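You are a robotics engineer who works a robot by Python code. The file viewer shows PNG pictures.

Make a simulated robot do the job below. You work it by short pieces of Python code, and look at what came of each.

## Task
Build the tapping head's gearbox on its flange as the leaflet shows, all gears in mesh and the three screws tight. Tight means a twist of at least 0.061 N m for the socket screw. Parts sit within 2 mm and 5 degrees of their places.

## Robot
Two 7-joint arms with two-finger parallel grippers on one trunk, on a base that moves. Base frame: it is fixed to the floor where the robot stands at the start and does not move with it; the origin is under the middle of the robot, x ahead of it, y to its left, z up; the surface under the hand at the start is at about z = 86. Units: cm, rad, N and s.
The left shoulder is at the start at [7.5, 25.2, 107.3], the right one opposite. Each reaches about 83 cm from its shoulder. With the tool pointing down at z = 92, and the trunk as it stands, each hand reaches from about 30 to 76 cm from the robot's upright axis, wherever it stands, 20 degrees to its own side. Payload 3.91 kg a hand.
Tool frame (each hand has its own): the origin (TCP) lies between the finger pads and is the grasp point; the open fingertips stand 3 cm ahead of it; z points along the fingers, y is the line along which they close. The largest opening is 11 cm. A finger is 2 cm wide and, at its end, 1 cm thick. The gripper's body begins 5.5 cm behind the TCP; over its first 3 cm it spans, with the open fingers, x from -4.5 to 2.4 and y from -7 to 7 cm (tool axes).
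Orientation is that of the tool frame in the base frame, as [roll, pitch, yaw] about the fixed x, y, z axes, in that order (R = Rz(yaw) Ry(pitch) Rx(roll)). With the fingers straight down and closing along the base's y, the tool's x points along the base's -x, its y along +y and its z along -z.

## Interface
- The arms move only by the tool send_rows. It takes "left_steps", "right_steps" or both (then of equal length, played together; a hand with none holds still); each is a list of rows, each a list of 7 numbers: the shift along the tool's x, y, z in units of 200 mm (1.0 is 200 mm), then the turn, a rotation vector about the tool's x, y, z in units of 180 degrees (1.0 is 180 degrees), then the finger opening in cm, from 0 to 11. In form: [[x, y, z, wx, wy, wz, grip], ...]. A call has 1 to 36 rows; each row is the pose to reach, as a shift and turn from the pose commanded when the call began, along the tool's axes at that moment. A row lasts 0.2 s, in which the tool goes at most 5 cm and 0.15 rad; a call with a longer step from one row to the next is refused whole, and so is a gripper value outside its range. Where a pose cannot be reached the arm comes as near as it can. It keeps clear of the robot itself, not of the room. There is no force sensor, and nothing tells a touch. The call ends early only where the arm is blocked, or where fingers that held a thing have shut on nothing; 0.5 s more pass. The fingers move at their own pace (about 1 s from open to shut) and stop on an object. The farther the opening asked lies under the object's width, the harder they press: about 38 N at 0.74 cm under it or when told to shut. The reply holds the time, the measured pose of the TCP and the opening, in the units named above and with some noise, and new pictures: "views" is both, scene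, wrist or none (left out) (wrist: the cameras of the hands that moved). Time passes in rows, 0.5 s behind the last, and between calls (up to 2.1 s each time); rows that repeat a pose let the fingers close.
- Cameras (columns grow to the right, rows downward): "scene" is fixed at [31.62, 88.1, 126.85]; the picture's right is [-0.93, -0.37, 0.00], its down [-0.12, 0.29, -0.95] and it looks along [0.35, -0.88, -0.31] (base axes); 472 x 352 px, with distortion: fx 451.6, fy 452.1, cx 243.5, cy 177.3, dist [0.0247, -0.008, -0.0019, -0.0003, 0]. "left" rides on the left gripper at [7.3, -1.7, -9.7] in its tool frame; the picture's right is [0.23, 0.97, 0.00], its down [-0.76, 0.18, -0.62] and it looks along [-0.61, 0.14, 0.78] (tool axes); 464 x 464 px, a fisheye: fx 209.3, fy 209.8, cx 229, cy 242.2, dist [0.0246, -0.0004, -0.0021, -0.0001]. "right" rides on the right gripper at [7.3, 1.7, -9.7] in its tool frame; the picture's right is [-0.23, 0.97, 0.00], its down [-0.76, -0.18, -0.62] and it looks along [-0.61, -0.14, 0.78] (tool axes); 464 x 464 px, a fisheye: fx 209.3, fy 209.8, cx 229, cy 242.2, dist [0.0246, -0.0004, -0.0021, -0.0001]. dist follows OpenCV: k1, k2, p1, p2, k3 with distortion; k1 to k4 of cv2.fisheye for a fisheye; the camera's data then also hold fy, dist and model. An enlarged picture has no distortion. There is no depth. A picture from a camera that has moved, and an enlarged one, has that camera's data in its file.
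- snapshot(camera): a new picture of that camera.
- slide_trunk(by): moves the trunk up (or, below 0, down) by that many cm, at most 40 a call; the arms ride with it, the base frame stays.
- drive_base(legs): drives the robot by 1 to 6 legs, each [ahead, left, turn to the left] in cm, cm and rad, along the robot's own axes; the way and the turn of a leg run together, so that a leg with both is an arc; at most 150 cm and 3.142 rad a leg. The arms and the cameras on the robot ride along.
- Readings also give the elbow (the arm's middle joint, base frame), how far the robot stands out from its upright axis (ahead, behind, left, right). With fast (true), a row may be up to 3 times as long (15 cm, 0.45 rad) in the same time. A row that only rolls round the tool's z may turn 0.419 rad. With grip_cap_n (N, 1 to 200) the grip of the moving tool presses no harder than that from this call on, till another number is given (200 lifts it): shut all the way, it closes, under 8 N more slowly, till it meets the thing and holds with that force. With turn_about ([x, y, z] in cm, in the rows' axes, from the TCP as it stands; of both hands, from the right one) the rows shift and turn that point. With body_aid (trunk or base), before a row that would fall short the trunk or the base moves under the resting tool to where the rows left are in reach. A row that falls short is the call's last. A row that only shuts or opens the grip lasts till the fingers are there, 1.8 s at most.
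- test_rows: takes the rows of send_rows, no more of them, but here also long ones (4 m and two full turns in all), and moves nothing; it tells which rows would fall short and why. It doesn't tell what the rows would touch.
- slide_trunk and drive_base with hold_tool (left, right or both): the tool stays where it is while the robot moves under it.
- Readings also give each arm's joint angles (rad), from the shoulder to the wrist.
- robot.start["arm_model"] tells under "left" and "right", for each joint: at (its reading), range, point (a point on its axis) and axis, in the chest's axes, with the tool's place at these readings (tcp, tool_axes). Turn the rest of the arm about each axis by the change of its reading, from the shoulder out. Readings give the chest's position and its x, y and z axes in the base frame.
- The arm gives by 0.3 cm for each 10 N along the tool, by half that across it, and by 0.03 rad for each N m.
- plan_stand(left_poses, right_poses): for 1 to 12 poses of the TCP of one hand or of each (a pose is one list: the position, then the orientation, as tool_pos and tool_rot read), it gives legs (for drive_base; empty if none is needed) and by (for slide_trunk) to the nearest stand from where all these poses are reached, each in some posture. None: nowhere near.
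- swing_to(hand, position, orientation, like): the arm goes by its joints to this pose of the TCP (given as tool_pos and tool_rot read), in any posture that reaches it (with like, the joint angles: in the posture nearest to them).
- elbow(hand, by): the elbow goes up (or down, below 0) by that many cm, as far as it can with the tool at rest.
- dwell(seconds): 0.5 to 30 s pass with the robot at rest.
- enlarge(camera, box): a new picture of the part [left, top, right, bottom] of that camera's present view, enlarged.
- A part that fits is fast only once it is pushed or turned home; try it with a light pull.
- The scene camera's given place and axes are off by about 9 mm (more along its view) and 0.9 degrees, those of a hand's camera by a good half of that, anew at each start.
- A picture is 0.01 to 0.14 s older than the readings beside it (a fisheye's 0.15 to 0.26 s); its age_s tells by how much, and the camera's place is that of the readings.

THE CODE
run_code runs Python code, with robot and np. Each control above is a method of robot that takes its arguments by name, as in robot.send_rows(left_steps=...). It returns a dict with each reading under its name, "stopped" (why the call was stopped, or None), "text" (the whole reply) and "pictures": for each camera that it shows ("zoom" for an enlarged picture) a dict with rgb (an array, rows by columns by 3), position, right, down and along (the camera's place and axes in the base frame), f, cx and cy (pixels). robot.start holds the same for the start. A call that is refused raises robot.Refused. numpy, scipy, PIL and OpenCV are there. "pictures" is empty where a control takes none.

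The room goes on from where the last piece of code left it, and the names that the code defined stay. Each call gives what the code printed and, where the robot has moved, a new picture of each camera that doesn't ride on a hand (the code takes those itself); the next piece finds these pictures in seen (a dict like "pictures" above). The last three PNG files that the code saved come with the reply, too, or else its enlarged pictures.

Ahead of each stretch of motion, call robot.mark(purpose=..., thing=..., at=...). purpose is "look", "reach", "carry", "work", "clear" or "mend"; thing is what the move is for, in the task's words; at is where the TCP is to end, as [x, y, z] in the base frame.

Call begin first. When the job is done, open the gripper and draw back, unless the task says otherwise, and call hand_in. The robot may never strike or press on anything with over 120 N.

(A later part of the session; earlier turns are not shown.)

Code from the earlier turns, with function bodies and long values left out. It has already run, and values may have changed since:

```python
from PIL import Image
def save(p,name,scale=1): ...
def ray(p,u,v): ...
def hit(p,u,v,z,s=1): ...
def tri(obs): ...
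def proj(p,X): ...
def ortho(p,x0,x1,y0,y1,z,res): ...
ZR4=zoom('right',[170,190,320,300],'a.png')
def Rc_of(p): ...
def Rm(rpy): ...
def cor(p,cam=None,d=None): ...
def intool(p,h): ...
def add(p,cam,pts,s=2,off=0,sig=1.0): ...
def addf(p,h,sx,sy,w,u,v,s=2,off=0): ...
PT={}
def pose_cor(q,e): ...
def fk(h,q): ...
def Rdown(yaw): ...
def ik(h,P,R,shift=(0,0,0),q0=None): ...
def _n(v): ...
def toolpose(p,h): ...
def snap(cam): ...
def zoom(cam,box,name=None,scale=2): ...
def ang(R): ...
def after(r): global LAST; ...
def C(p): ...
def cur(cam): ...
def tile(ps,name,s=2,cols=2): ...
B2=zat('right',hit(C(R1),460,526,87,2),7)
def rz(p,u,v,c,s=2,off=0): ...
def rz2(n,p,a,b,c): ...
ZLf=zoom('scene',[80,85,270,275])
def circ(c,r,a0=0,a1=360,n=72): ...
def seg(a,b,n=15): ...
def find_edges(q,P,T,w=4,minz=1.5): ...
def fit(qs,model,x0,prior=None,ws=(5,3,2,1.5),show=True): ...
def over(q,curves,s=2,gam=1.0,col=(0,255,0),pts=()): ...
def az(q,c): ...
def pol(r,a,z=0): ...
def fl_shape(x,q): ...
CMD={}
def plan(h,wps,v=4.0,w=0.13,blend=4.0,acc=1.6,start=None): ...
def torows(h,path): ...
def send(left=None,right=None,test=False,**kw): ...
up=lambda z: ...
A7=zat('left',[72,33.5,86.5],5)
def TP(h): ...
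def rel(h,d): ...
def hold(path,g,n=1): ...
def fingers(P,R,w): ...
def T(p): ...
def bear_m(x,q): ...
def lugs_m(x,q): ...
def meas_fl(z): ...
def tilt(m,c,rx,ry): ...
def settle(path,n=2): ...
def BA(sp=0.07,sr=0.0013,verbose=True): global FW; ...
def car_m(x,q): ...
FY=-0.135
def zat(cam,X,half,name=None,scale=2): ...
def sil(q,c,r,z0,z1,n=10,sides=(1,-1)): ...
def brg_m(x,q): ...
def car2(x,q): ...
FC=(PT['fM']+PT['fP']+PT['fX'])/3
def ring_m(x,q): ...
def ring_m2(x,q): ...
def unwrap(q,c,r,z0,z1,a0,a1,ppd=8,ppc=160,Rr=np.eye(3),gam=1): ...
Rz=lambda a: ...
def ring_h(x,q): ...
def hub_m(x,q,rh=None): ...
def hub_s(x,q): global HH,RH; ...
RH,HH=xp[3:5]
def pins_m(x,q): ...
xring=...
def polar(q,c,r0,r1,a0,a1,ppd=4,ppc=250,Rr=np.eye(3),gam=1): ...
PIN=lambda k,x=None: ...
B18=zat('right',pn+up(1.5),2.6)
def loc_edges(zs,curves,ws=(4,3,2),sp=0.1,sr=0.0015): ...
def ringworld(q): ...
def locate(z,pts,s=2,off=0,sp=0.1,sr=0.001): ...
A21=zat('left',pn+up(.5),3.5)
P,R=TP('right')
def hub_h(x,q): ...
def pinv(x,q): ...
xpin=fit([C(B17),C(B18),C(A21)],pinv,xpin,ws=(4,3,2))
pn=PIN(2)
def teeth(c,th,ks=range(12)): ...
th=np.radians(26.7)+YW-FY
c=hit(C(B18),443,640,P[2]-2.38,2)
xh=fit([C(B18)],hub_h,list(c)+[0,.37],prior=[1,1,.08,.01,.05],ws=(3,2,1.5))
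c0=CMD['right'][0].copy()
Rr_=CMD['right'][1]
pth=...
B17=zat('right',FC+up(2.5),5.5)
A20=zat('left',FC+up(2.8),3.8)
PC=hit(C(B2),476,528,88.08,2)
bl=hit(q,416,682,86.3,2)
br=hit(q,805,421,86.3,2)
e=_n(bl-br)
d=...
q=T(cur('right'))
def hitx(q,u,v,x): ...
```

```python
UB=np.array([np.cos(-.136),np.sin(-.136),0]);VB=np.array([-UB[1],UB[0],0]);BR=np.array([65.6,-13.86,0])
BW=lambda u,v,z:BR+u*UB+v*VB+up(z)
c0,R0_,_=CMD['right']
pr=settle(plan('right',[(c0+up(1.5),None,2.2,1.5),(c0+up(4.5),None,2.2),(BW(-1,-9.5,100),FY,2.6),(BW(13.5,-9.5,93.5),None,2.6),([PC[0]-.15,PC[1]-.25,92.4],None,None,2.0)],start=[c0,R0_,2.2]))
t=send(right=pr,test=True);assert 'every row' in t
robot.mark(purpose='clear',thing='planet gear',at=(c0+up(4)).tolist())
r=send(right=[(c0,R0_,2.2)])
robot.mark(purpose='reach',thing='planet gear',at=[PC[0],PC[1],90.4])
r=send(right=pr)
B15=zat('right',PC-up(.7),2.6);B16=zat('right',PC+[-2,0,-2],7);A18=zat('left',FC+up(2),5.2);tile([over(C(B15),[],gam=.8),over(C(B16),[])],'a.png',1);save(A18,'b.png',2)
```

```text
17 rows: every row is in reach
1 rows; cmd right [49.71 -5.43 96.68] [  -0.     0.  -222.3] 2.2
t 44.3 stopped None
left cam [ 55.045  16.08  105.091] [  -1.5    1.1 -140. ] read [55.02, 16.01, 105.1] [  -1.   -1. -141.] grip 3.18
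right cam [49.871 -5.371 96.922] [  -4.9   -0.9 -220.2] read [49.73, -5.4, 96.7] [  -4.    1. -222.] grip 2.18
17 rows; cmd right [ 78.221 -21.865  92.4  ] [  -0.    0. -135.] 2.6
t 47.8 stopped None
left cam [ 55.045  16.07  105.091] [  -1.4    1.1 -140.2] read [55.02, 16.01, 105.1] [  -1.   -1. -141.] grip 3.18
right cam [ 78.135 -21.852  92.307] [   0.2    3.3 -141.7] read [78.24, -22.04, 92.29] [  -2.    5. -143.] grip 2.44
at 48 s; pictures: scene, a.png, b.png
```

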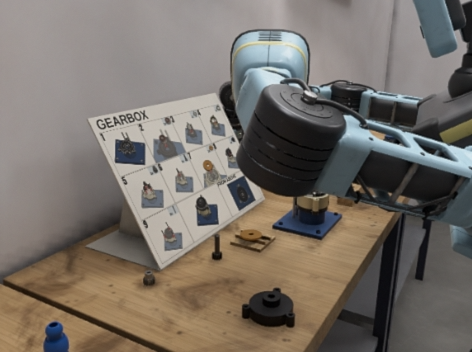

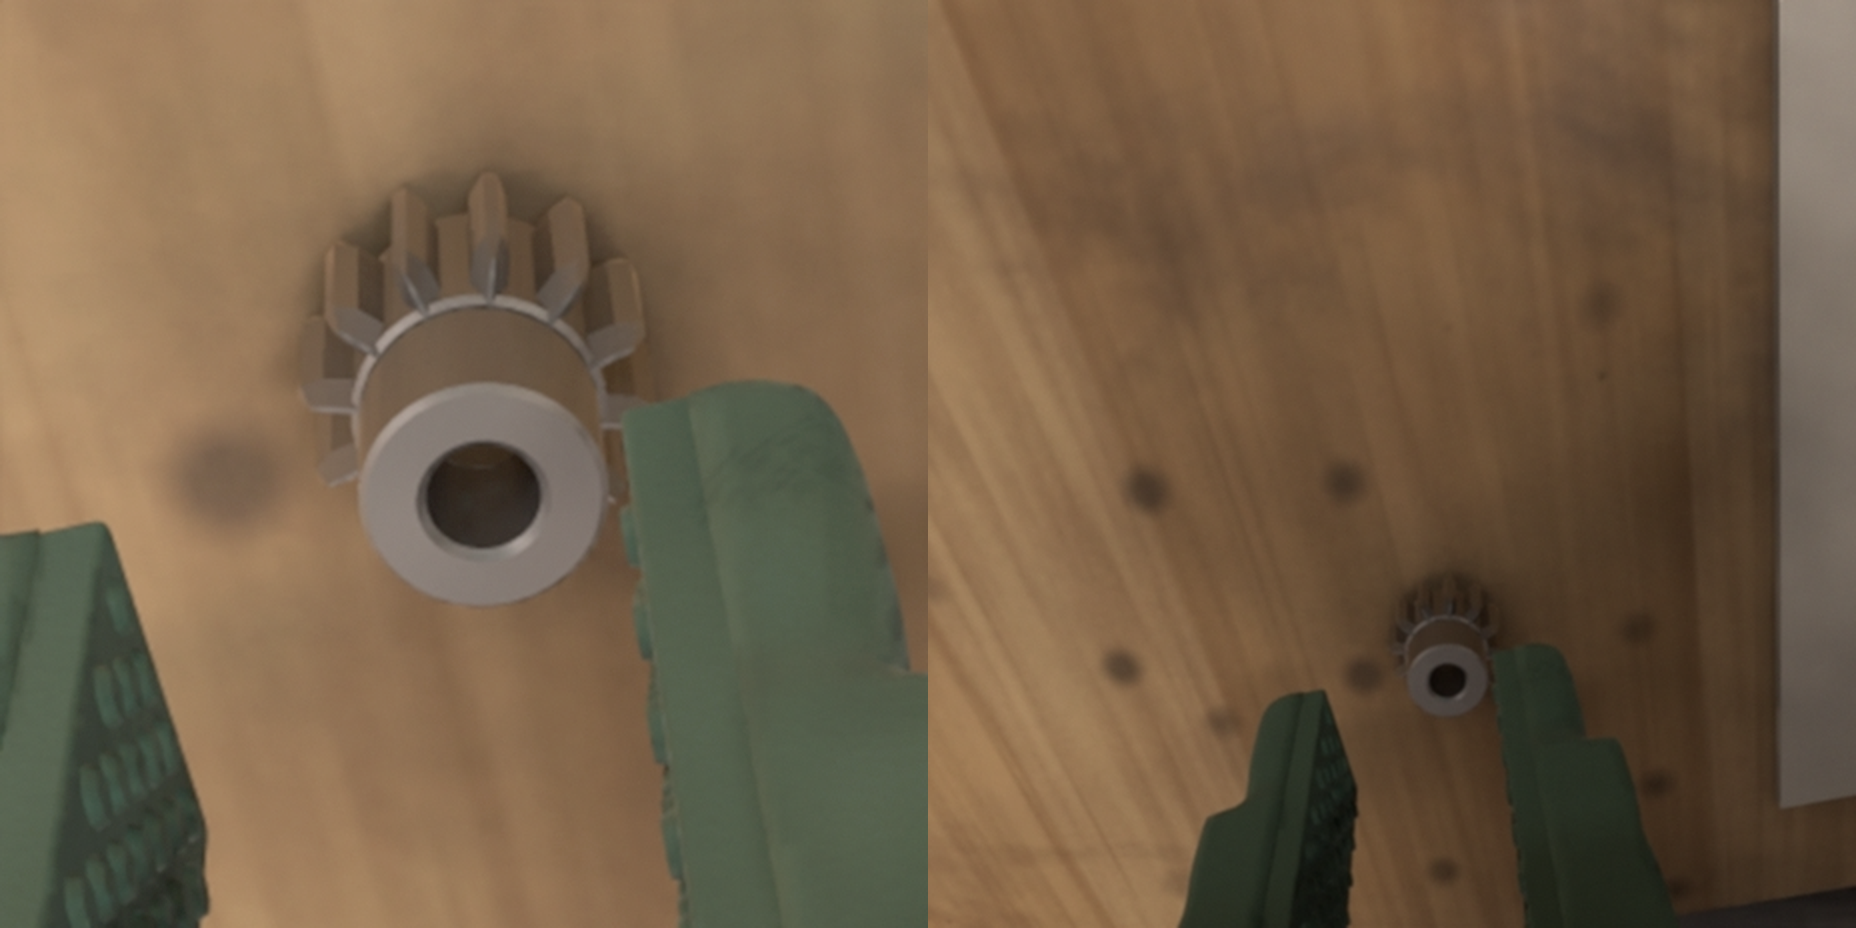

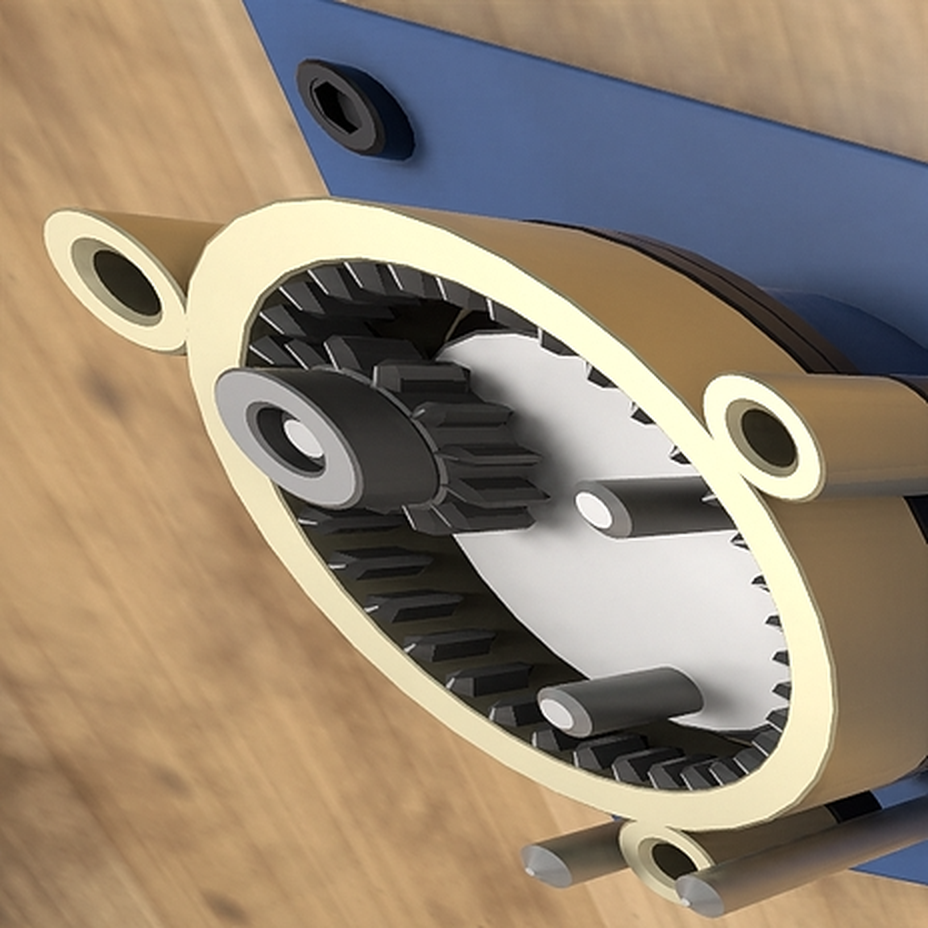

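```python
locate(A18,dict(RM=(113,282),RP=(763,438),bMM=(335,107),gM=(527,873),gP=(682,904)));loc_edges([A18],ringworld)
xpin=fit([C(A18)],lambda x,q:[circ(x[:3]+pol(1.8,x[3]+k*2*np.pi/3),.179,n=16) for k in range(3)],xpin,prior=[1,1,.01,1],ws=(4,3,2))
print('hub top',rz(A18,284,438,PIN(2)))
P,R=TP('right');q=C(B15);c=hit(q,483,501,88.09,2);print(c,R.T@(c-P))
xp=fit([q],hub_m,c,prior=[1,1,.06],ws=(3,2,1.5));print('planet top in tool',R.T@(xp[:3]-P))
print('knots',hit(C(B16),1147-928,490,85.87,2),PT['t5'],hit(C(B16),1345-928,481,85.87,2),PT['t6'])
Image.fromarray(polar(q,xp[:3]-up(HH),.6,1.25,40,280,ppd=6,gam=.9)).save('b.png')
```

```text
locate [-0.029 -0.023 -0.046] [-0.136  0.436 -0.088] res [ 0.4 -0.1 -0.4  0.4 -0.5 -0.2 -0.1 -0.1  0.4 -0.2]
fit [-0.001  0.021  0.068  0.001  0.001 -0.001] n 211 med px 0.24
fit [50.929 -3.96  94.219 -0.153] n 52 med px 0.13
hub top (np.float64(0.0066336265516959295), np.float64(94.43417501223773))
[ 78.201 -21.403  88.09 ] [-0.016  0.455  4.216]
fit [ 78.119 -21.374  88.212] n 68 med px 0.28
planet top in tool [0.07  0.472 4.094]
knots [ 74.078 -25.253  85.87 ] [ 74.286 -25.488  85.866] [ 75.155 -22.071  85.87 ] [ 75.38  -22.313  85.868]
at 48 s; pictures: b.png
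```

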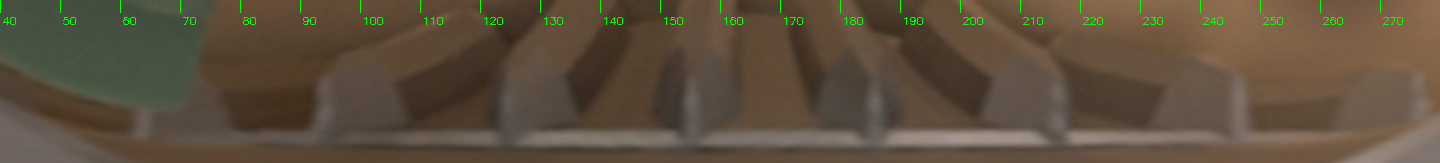

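```python
tg=rel('right',[0.02,0.44,1.9])
robot.mark(purpose='reach',thing='planet gear',at=tg.tolist())
r=send(right=hold(settle(plan('right',[(rel('right',[0.02,0.4,.9]),None,None,1.2),(tg,None,None,1.2)]),1),0.0),grip_cap_n=25)
assert 1.0<r['right_grip_width']<1.5
pn=PIN(0);robot.mark(purpose='carry',thing='planet gear',at=[pn[0],pn[1],96.7])
c0=CMD['right'][0];tg=np.array([pn[0]-.1,pn[1]-.07,99.3]);yw=-0.1417-np.radians(14.5)
r=send(right=settle(plan('right',[(c0+up(1.5),None,None,2),(BW(13,-9.5,94),None,None),(BW(-1,-9.5,100),None,None),(tg+up(1.5),yw,None),(tg,None,None,1.5)])))
B17=zat('right',FC+up(3),6.5);B18=zat('right',pn+up(1.5),2.6);A20=zat('left',FC+up(2),5.2);A21=zat('left',pn+up(.5),3.5);tile([B17,A20],'a.png');save(B18,'b.png',2)
```

```text
5 rows; cmd right [ 78.26  -21.426  90.5  ] [  -0.    0. -135.] 0.0
t 49.5 stopped None
left cam [ 55.045  16.08  105.101] [  -1.5    1.1 -140. ] read [55.02, 16.01, 105.11] [  -1.   -1. -141.] grip 3.18
right cam [ 78.385 -21.564  90.555] [  -1.     2.6 -140.3] read [78.2, -21.5, 90.58] [  -2.    5. -143.] grip 1.22
16 rows; cmd right [52.608 -4.305 99.3  ] [  -0.     0.  -394.8] 0.0
t 52.8 stopped None
left cam [ 55.036  16.079 105.102] [  -1.5    1.  -140.1] read [55.02, 16.01, 105.1] [  -1.   -1. -141.] grip 3.18
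right cam [52.607 -4.245 99.424] [  -2.9   -0.2 -394.7] read [52.67, -4.3, 99.49] [  -2.   -0. -395.] grip 1.22
at 53 s; pictures: scene, a.png, b.png
```

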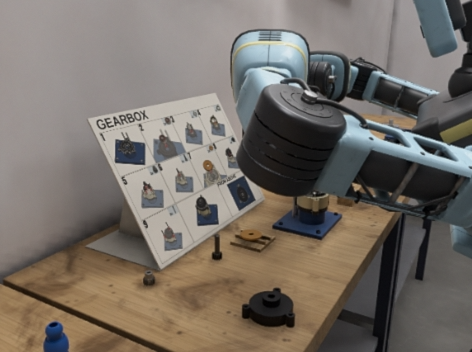

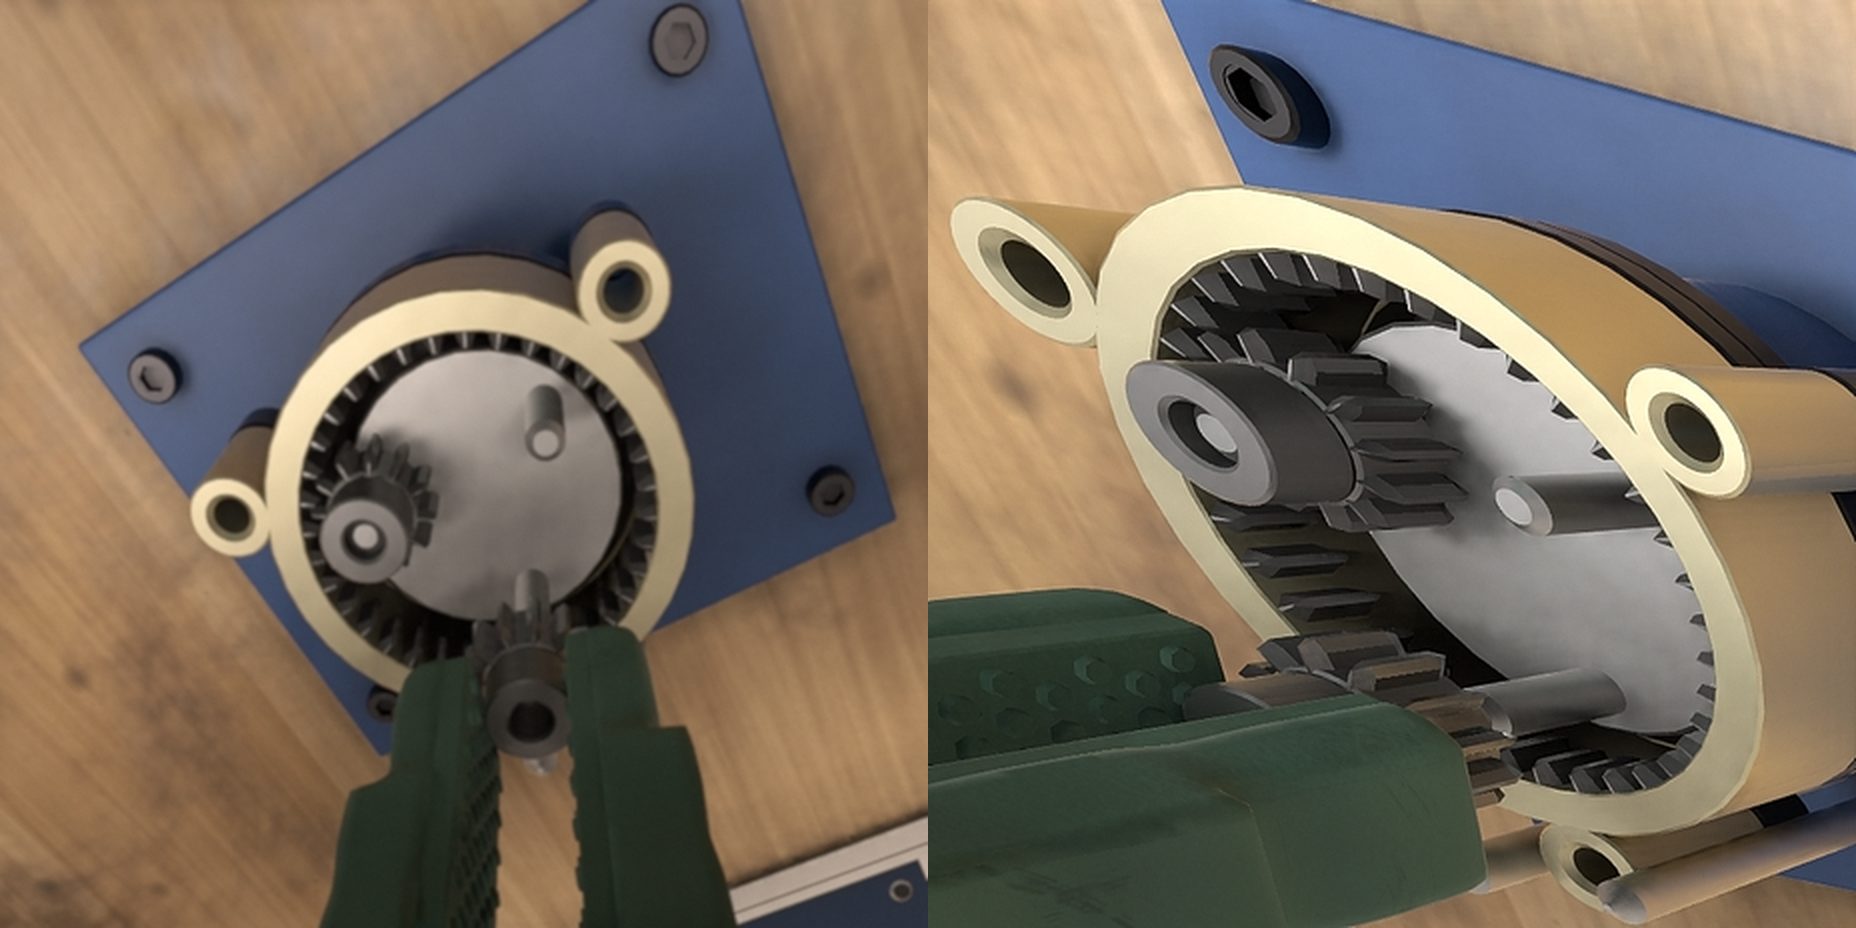

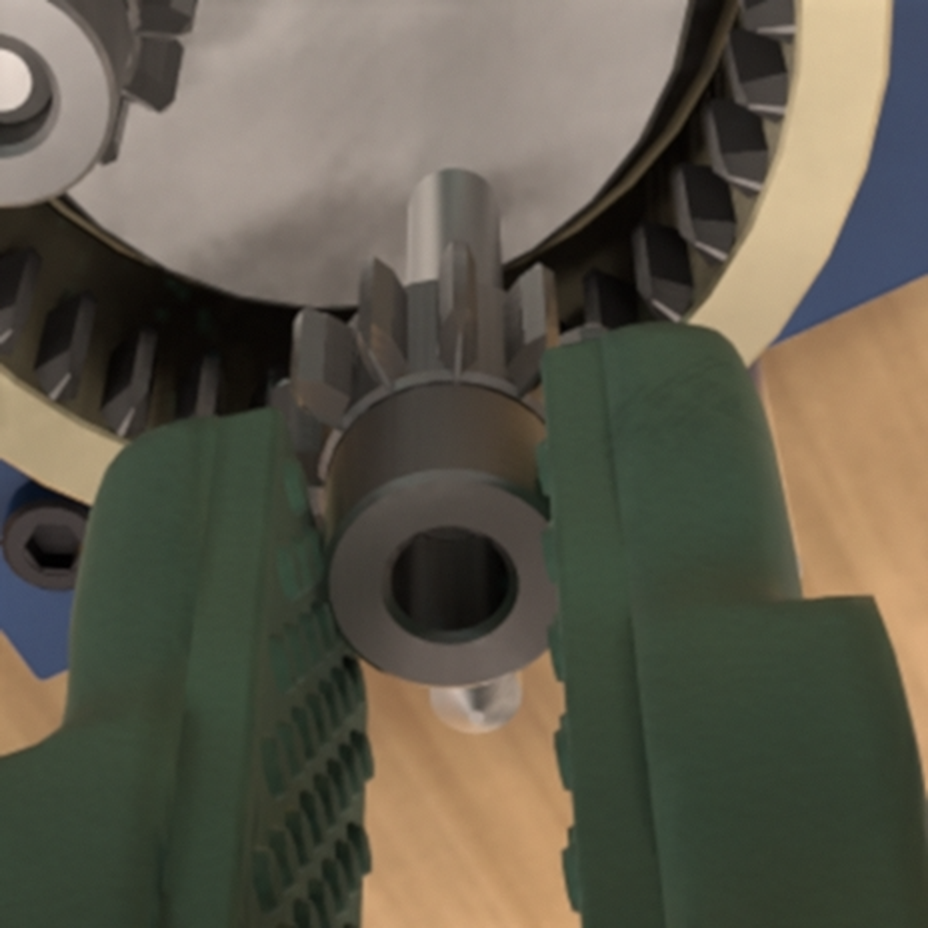

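```python
RH=0.673
locate(B17,dict(RM=(230,517),RP=(623,290),bMM=(152,378),bPP=(831,494),bMP=(678,41)));loc_edges([B17],ringworld)
locate(A20,dict(RM=(1022,272),RP=(1686,433),bMM=(1248,94),gP=(1604,909)),off=928);loc_edges([A20,A21],ringworld)
P,R=TP('right');YW=ang(R)[2];print(P,ang(R)*1000)
def pinv(x,q):
    m=[]
    for k in range(3):
        c=x[:3]+pol(1.8,x[3]+k*2*np.pi/3);a=az(q,c)
        if k!=TK: m+=[circ(c,.179,n=16)]
        else: m+=[circ(c-up(2),.29,a+100,a+260,16)]+sil(q,c,.29,-1.9,-.8,8)
    return tilt(m,x[:3],x[4],x[5])
TK=0
xpin=fit([C(B17),C(B18),C(A20),C(A21)],pinv,list(xpin[:4])+[0,0],prior=[1,1,1,1,.02,.02],ws=(4,3,2));pn=PIN(0)
c=hit(C(B18),450,584,P[2]-2.3,2)
xh=fit([C(B18)],hub_h,list(c)+[0,.365],prior=[1,1,.08,.01,.05],ws=(3,2,1.5));print('in tool',R.T@(xh[:3]-P),'planet top - pin top',xh[:3]-pn)
ph=np.arctan2(*(pn-xring[:3])[1::-1]);print('wanted phase',np.degrees(ph+3*(xring[3]-ph))%30)
th=np.radians(5.3)+YW+.1417
tile([over(C(B18),hub_h(xh,C(B18))+pinv(xpin,C(B18))+teeth(xh[:3],th,range(3,9))),over(C(A21),teeth(xh[:3],th,range(1,8))+sil(C(A21),xh[:3],RH,-.9,0)+pinv(xpin,C(A21)),gam=.6)],'a.png',1)
Image.fromarray(polar(C(B18),xh[:3]-up(HH),.6,1.25,40,280,ppd=6,gam=.7)).save('b.png')
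```

```text
locate [ 0.071 -0.011 -0.016] [-0.294  0.296  0.05 ] res [ 0.5 -0.   0.7  0.4 -0.7  0.  -0.4 -0.4 -0.4 -0.1]
fit [ 0.077  0.003 -0.083 -0.001  0.     0.001] n 194 med px 0.23
locate [-0.017 -0.006 -0.028] [-0.045  0.352  0.001] res [ 0.2  0.2 -0.2  0.1 -0.2 -0.3  0.2 -0.1]
fit [ 0.031  0.008  0.06   0.001  0.002 -0.001] n 304 med px 0.28
[52.684 -4.246 99.343] [  -3.827    0.123 -393.989]
fit [50.929 -3.946 94.226 -0.152 -0.001  0.005] n 234 med px 0.31
fit [52.566 -4.176 97.106  0.01   0.36 ] n 107 med px 0.20
in tool [0.139 0.027 2.237] planet top - pin top [-0.142  0.042  2.879]
wanted phase 19.22225339382326
at 53 s; pictures: a.png, b.png
```

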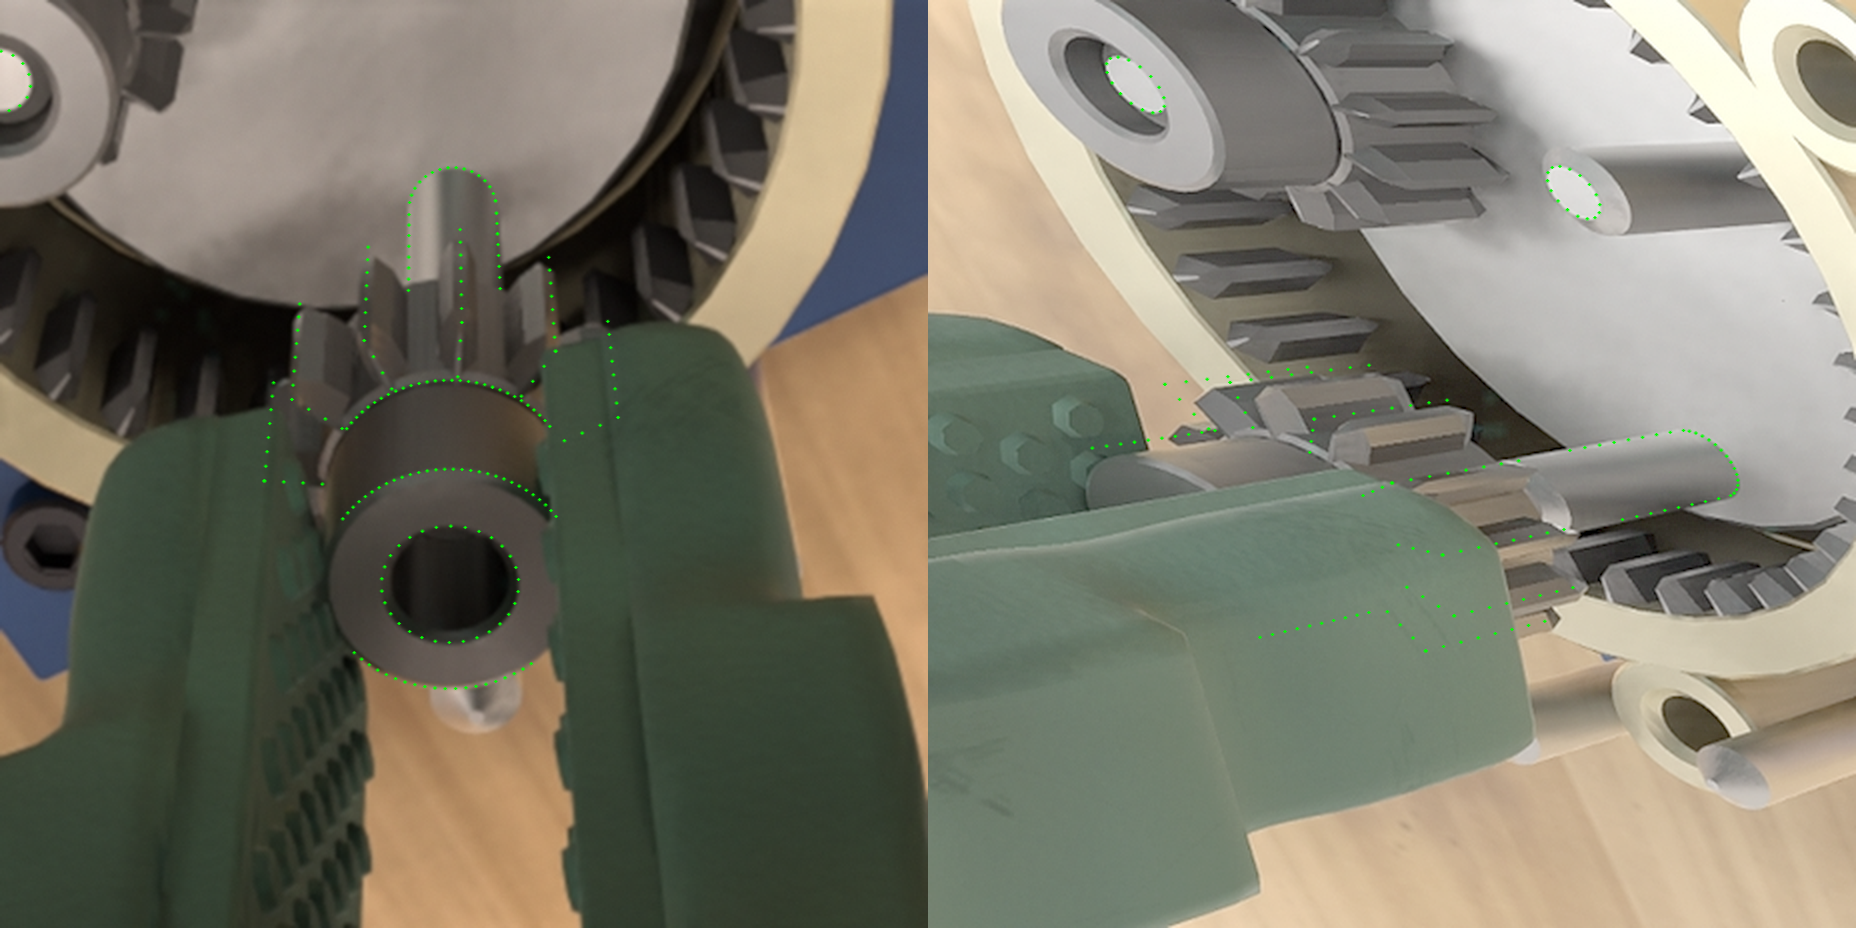

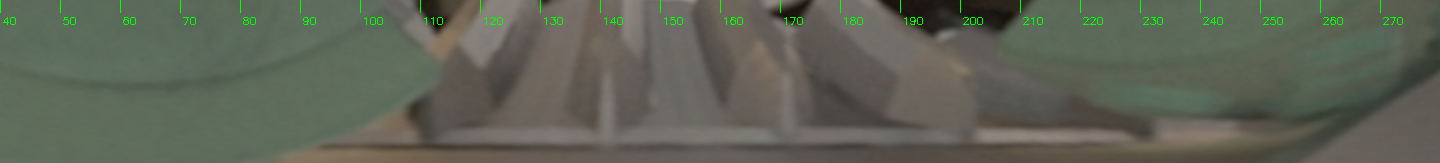

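```python
RH=0.667
c0=CMD['right'][0].copy();d=np.array([0.08,-0.01,0]);Rr_=Rz(-0.025)@CMD['right'][1]
pth=[(c0+d+up(-z),Rr_,0.0) for z in(.1,.3,.55,.8,1.1,1.4,1.7,2.05,2.35,2.55,2.55)]
r=send(right=pth)
B17=zat('right',FC+up(2.5)+[1,0,0],4.5);A20=zat('left',FC+up(2.8),3.8);tile([over(C(B17),[],gam=.8),over(C(A20),[],gam=.7)],'a.png',1)
```

```text
11 rows; cmd right [52.688 -4.315 96.75 ] [  -0.     0.  -419.8] 0.0
t 55.2 stopped None
left cam [ 55.046  16.08  105.092] [  -1.5    1.  -140. ] read [55.02, 16.01, 105.1] [  -1.   -1. -141.] grip 3.18
right cam [52.731 -4.292 96.984] [  -4.9   -0.2 -420.8] read [52.75, -4.28, 96.87] [  -2.    1. -422.] grip 1.22
at 55 s; pictures: scene, a.png
```

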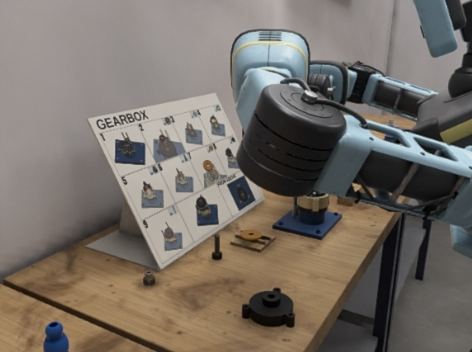

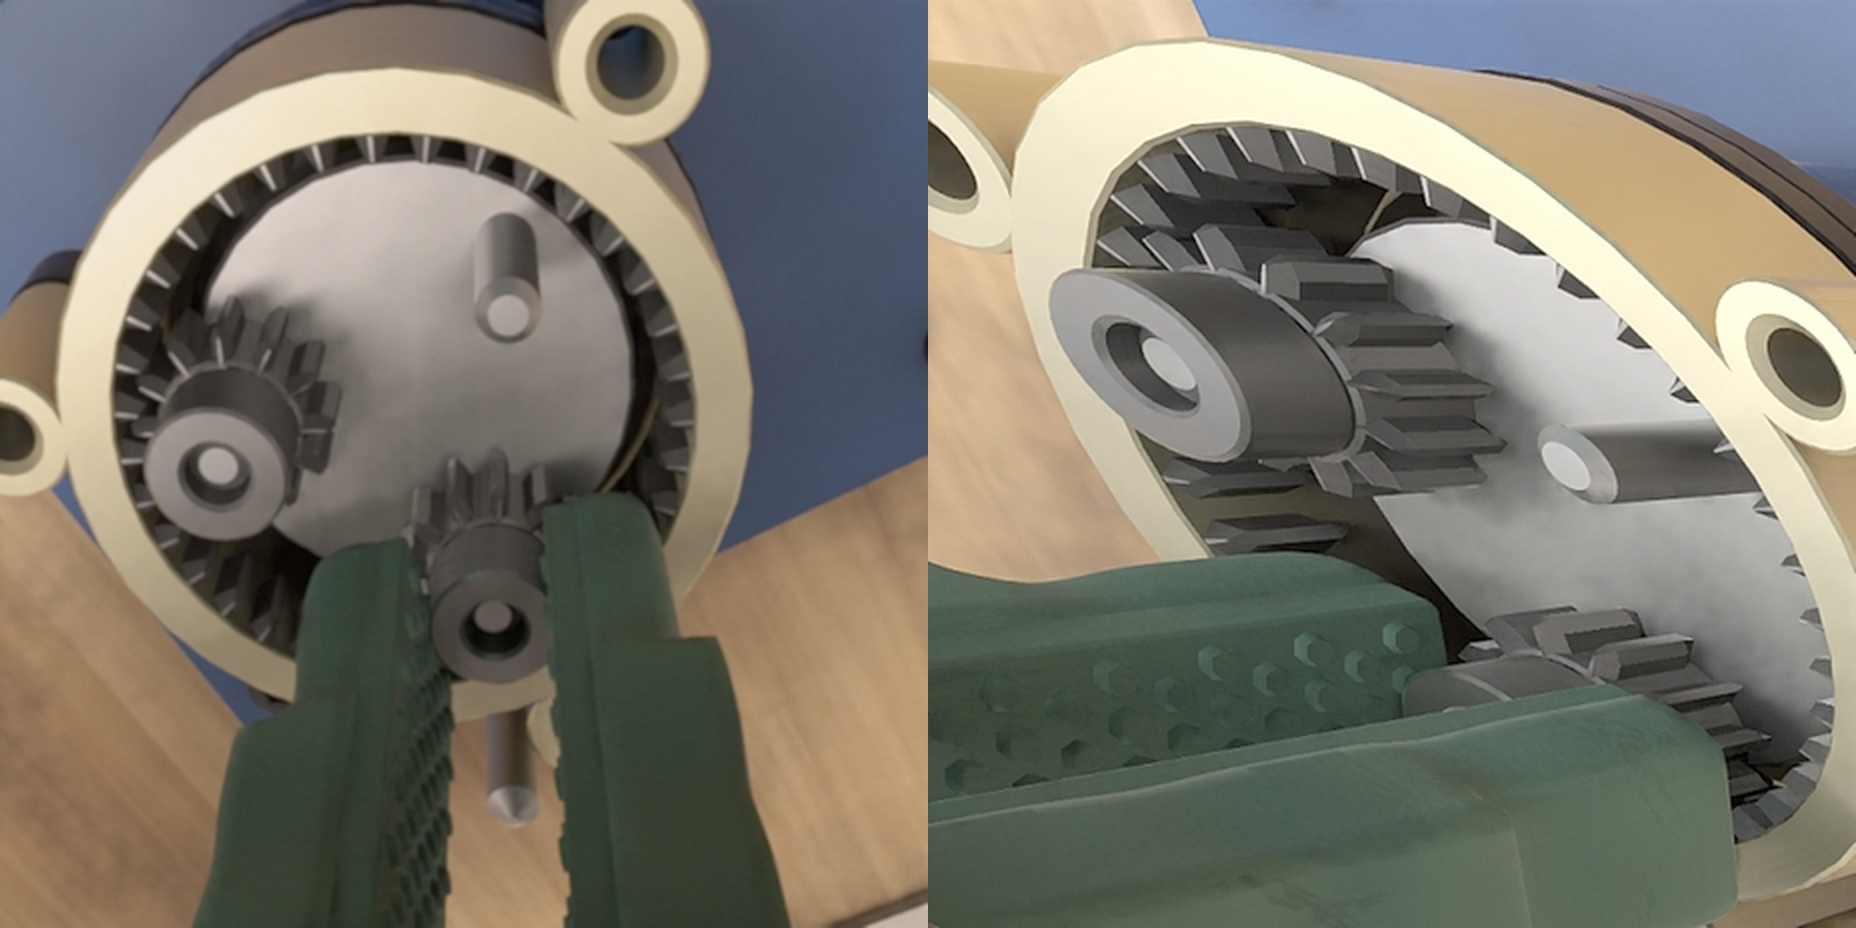

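```python
c0,R0_,_=CMD['right'];PB=PT['plB']
pr=plan('right',[(c0+up(1.5),None,2.1,1.5),(c0+up(4.5),None,2.1),([51,-23,99],0.2,2.1)],start=[c0,R0_,2.1])
pl=settle(plan('left',[([PB[0]-1.5,PB[1],97],-.3,2.6),([PB[0]+.05,PB[1],92.5],None,None,2.0)]))
t=send(left=pl,right=pr,test=True);assert 'every row' in t
robot.mark(purpose='clear',thing='planet gear',at=(c0+up(4)).tolist())
r=send(right=[(c0,R0_,2.1)])
robot.mark(purpose='reach',thing='planet gear',at=[PB[0],PB[1],90.4])
r=send(left=pl,right=pr)
A22=zat('left',PB-up(.7),2.6);B19=zat('right',FC+up(1.5),5.5);tile([over(C(A22),[],gam=.8),over(C(B19),[])],'a.png',1)
```

```text
13 rows: every row is in reach
1 rows; cmd right [52.688 -4.315 96.75 ] [  -0.     0.  -419.8] 2.1
t 55.7 stopped None
left cam [ 55.045  16.07  105.091] [  -1.5    1.1 -140. ] read [55.02, 16.01, 105.1] [  -1.   -1. -141.] grip 3.18
right cam [52.722 -4.292 96.975] [  -4.9   -0.4 -420.9] read [52.75, -4.29, 96.86] [  -2.    1. -422.] grip 2.06
13 rows; cmd left [70.876 31.869 92.5  ] [  -0.    0. -300.] 2.6
13 rows; cmd right [ 51. -23.  99.] [ -0.   0. 200.] 2.1
t 58.4 stopped None
left cam [70.758 31.952 92.509] [   2.     0.  -296.6] read [70.78, 31.94, 92.53] [   2.    1. -298.] grip 2.6
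right cam [ 51.149 -23.01   99.261] [ -0.1   1.3 196.9] read [51.09, -23.02, 99.16] [ -2.   5. 197.] grip 2.06
at 58 s; pictures: scene, a.png
```

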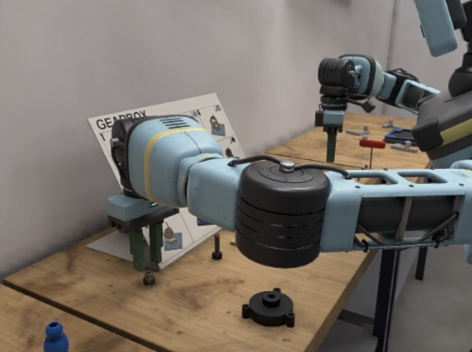

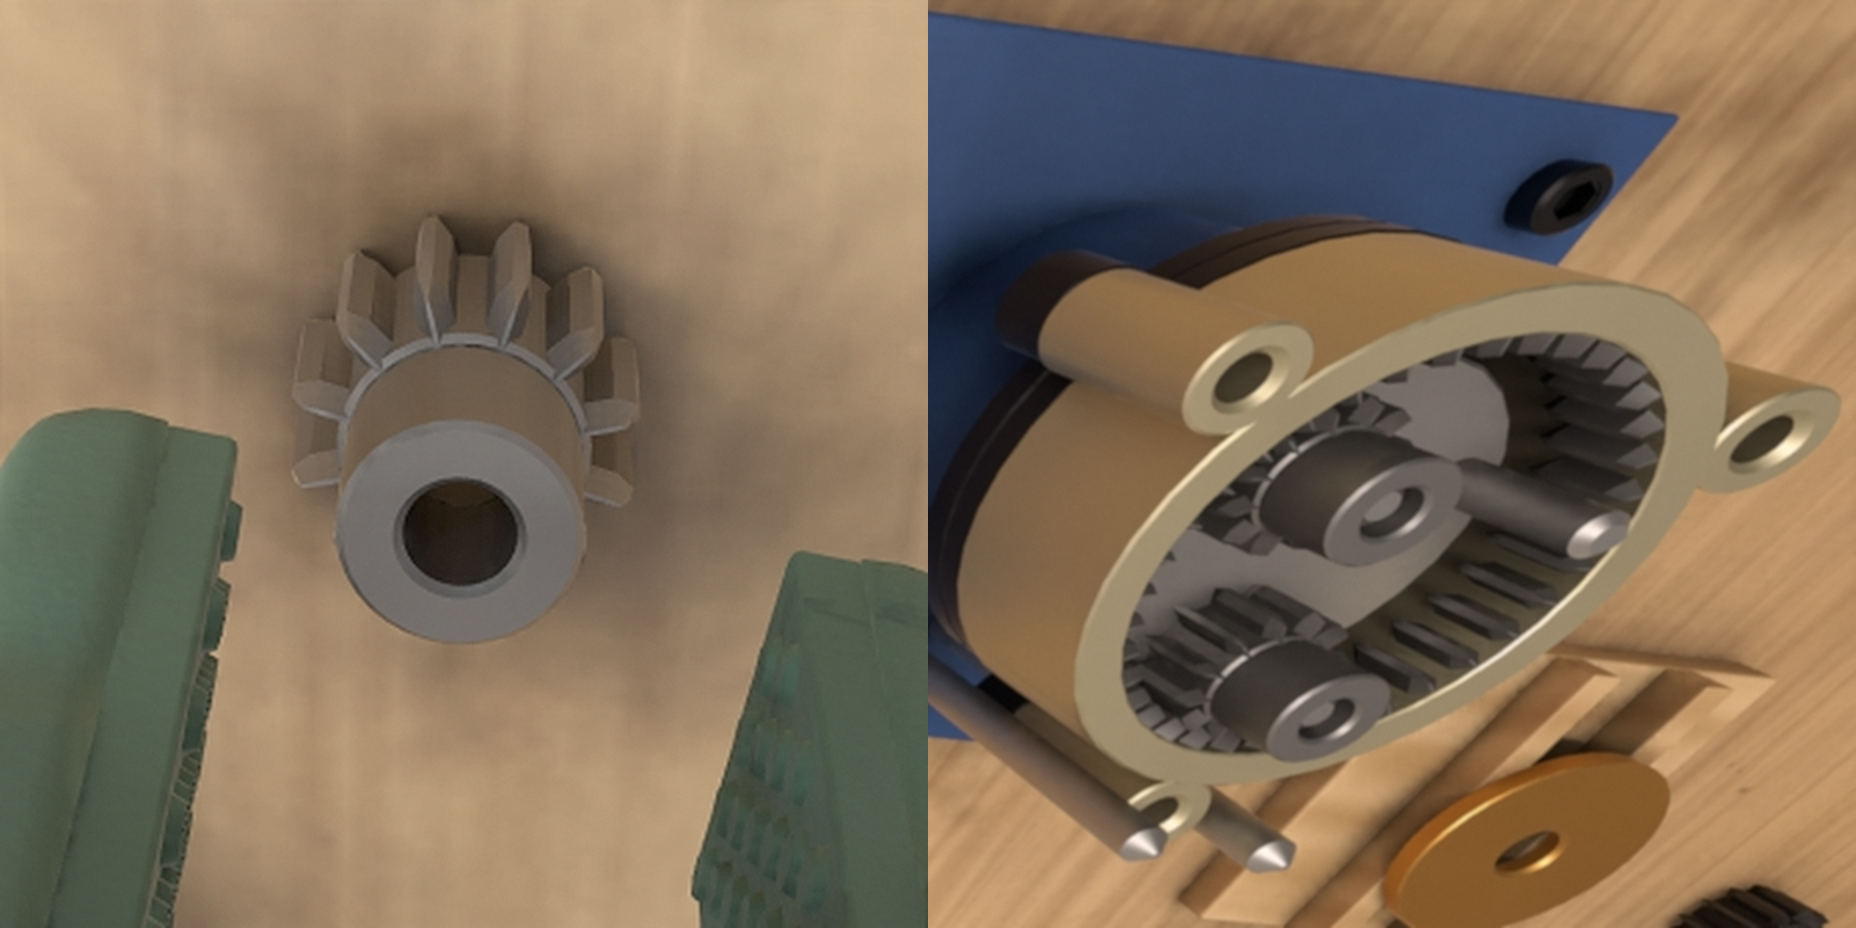

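```python
locate(B19,dict(RM=(1249,379),RP=(1769,440),bMP=(1578,198),gM=(1152,853),gP=(1281,863),wash=(1529,856)),off=928);loc_edges([B19],ringworld)
q=C(B19);pp=[hit(q,u-928,v,94.225,2) for u,v in((1316,713),(1607,539),(1382,506))];cc=np.mean(pp,0);ph=np.mean([(np.arctan2(*(p-cc)[1::-1])-k*2*np.pi/3+np.pi)%(2*np.pi)-np.pi for k,p in enumerate(pp)]);print(cc,ph)
xpin=fit([q],lambda x,q:[circ(x[:3]+pol(1.8,x[3]+k*2*np.pi/3),.179,n=16) for k in range(3)]+sil(q,x[:3]+pol(1.8,x[3]+2*np.pi/3),.29,-1.5,-.3),list(cc)+[ph],prior=[1,1,.01,1],ws=(3,2))
pn=PIN(1);ph=np.arctan2(*(pn-xring[:3])[1::-1])-2*np.pi/3;print('wanted phase',np.degrees(ph+3*(xring[3]-ph))%30)
locate(A22,dict(plB=(460,537)))
P,R=TP('left');q=C(A22);c=hit(q,460,537,88.08,2);print(c,R.T@(c-P),ang(R))
xp=fit([q],hub_m,c,prior=[1,1,.06],ws=(3,2,1.5));print('planet top in tool',R.T@(xp[:3]-P))
Image.fromarray(polar(q,xp[:3]-up(HH),.6,1.25,40,290,ppd=6,gam=.9)).save('b.png')
S9=zat('scene',PB+up(1),4);tile([over(C(S9),fingers(P,R,2.6)+[circ(PT['plB'],RH,n=30)],gam=.7)],'a.png',1)
```

```text
locate [-0.043 -0.058 -0.14 ] [-2.112  0.505  0.76 ] res [ 0.2  0.1  1.4  0.4 -1.9  0.1  0.1 -0.  -0.2  0.9 -0.2 -2.5]
fit [-0.032 -0.06  -0.066 -0.004  0.003  0.001] n 203 med px 0.32
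[50.924 -3.992 94.225] -0.16426841962473956
fit [50.933 -3.971 94.225 -0.164] n 70 med px 0.31
wanted phase 27.08226911146346
locate [0.035 0.052 0.014] [ 0.069 -0.056  0.04 ] res [0. 0.]
[70.814 31.87  88.08 ] [-0.063 -0.132  4.443] [ 0.002 -0.    -0.297]
fit [70.75  31.877 88.224] n 67 med px 0.17
planet top in tool [ 0.001 -0.143  4.299]
at 58 s; pictures: b.png, a.png
```

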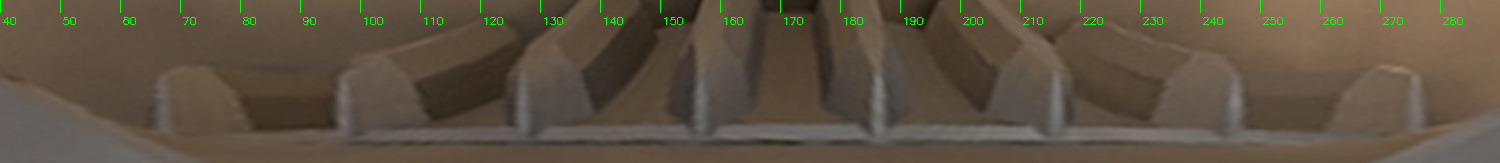

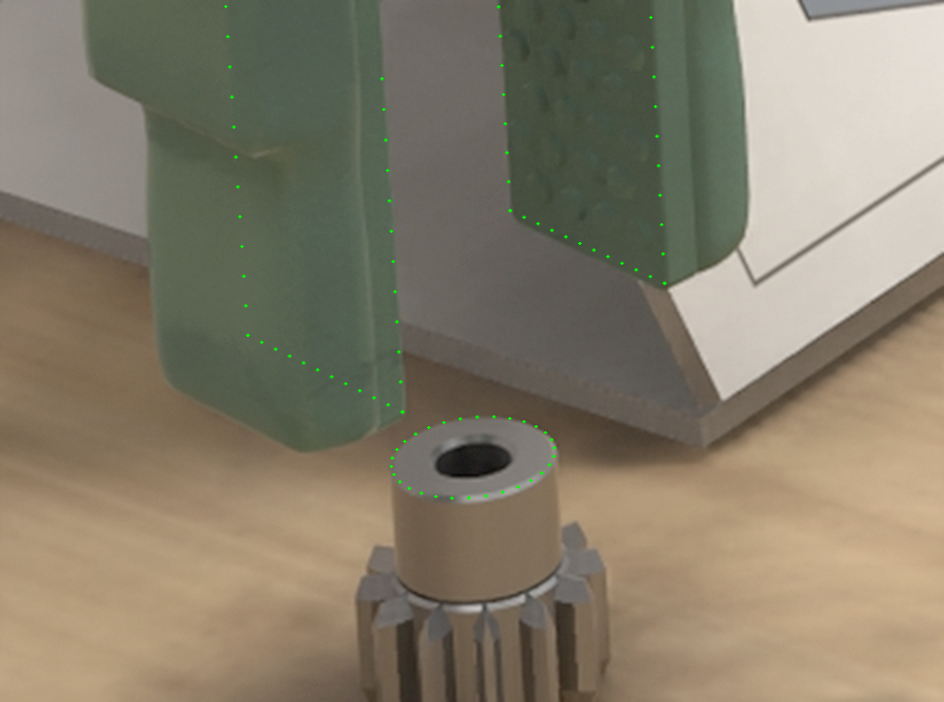

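```python
RH=0.676
tg=rel('left',[-0.063,-0.132,2.16])
robot.mark(purpose='reach',thing='planet gear',at=tg.tolist())
r=send(left=hold(settle(plan('left',[(tg,-0.47,2.3,2.5)]),2),0.0),grip_cap_n=25)
assert 1.0<r['left_grip_width']<1.5
robot.mark(purpose='carry',thing='planet gear',at=[pn[0],pn[1],96.7])
c0=CMD['left'][0];tg=np.array([pn[0]+.08,pn[1],99.25]);yw=-0.47+np.radians(20.3)
r=send(left=settle(plan('left',[(c0+[-1,0,8],None,None),(tg+up(1.5),yw,None),(tg,None,None,1.5)])))
A23=zat('left',FC+up(3),6.5);A24=zat('left',pn+up(1.5),2.6);B20=zat('right',FC+up(2.5),5.5);S10=zat('scene',FC+up(3.5),5);tile([A23,B20],'a.png');tile([A24,S10],'b.png')
```

```text
7 rows; cmd left [70.897 31.724 90.34 ] [  -0.    0. -470.] 0.0
t 60.4 stopped None
left cam [70.951 31.686 90.477] [  -4.5   -2.6 -465.8] read [70.91, 31.8, 90.36] [  -4.   -4. -465.] grip 1.24
right cam [ 51.149 -23.     99.26 ] [ -0.1   1.3 196.9] read [51.1, -23.0, 99.16] [ -2.   5. 197.] grip 2.06
17 rows; cmd left [50.379 -2.286 99.25 ] [  -0.     0.  -115.7] 0.0
t 64.1 stopped None
left cam [50.348 -2.195 99.456] [  -3.9   -1.3 -113.4] read [50.37, -2.2, 99.44] [  -6.   -1. -114.] grip 1.24
right cam [ 51.149 -23.     99.261] [  0.    1.3 196.8] read [51.1, -23.01, 99.16] [ -2.   5. 197.] grip 2.06
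at 64 s; pictures: scene, a.png, b.png
```

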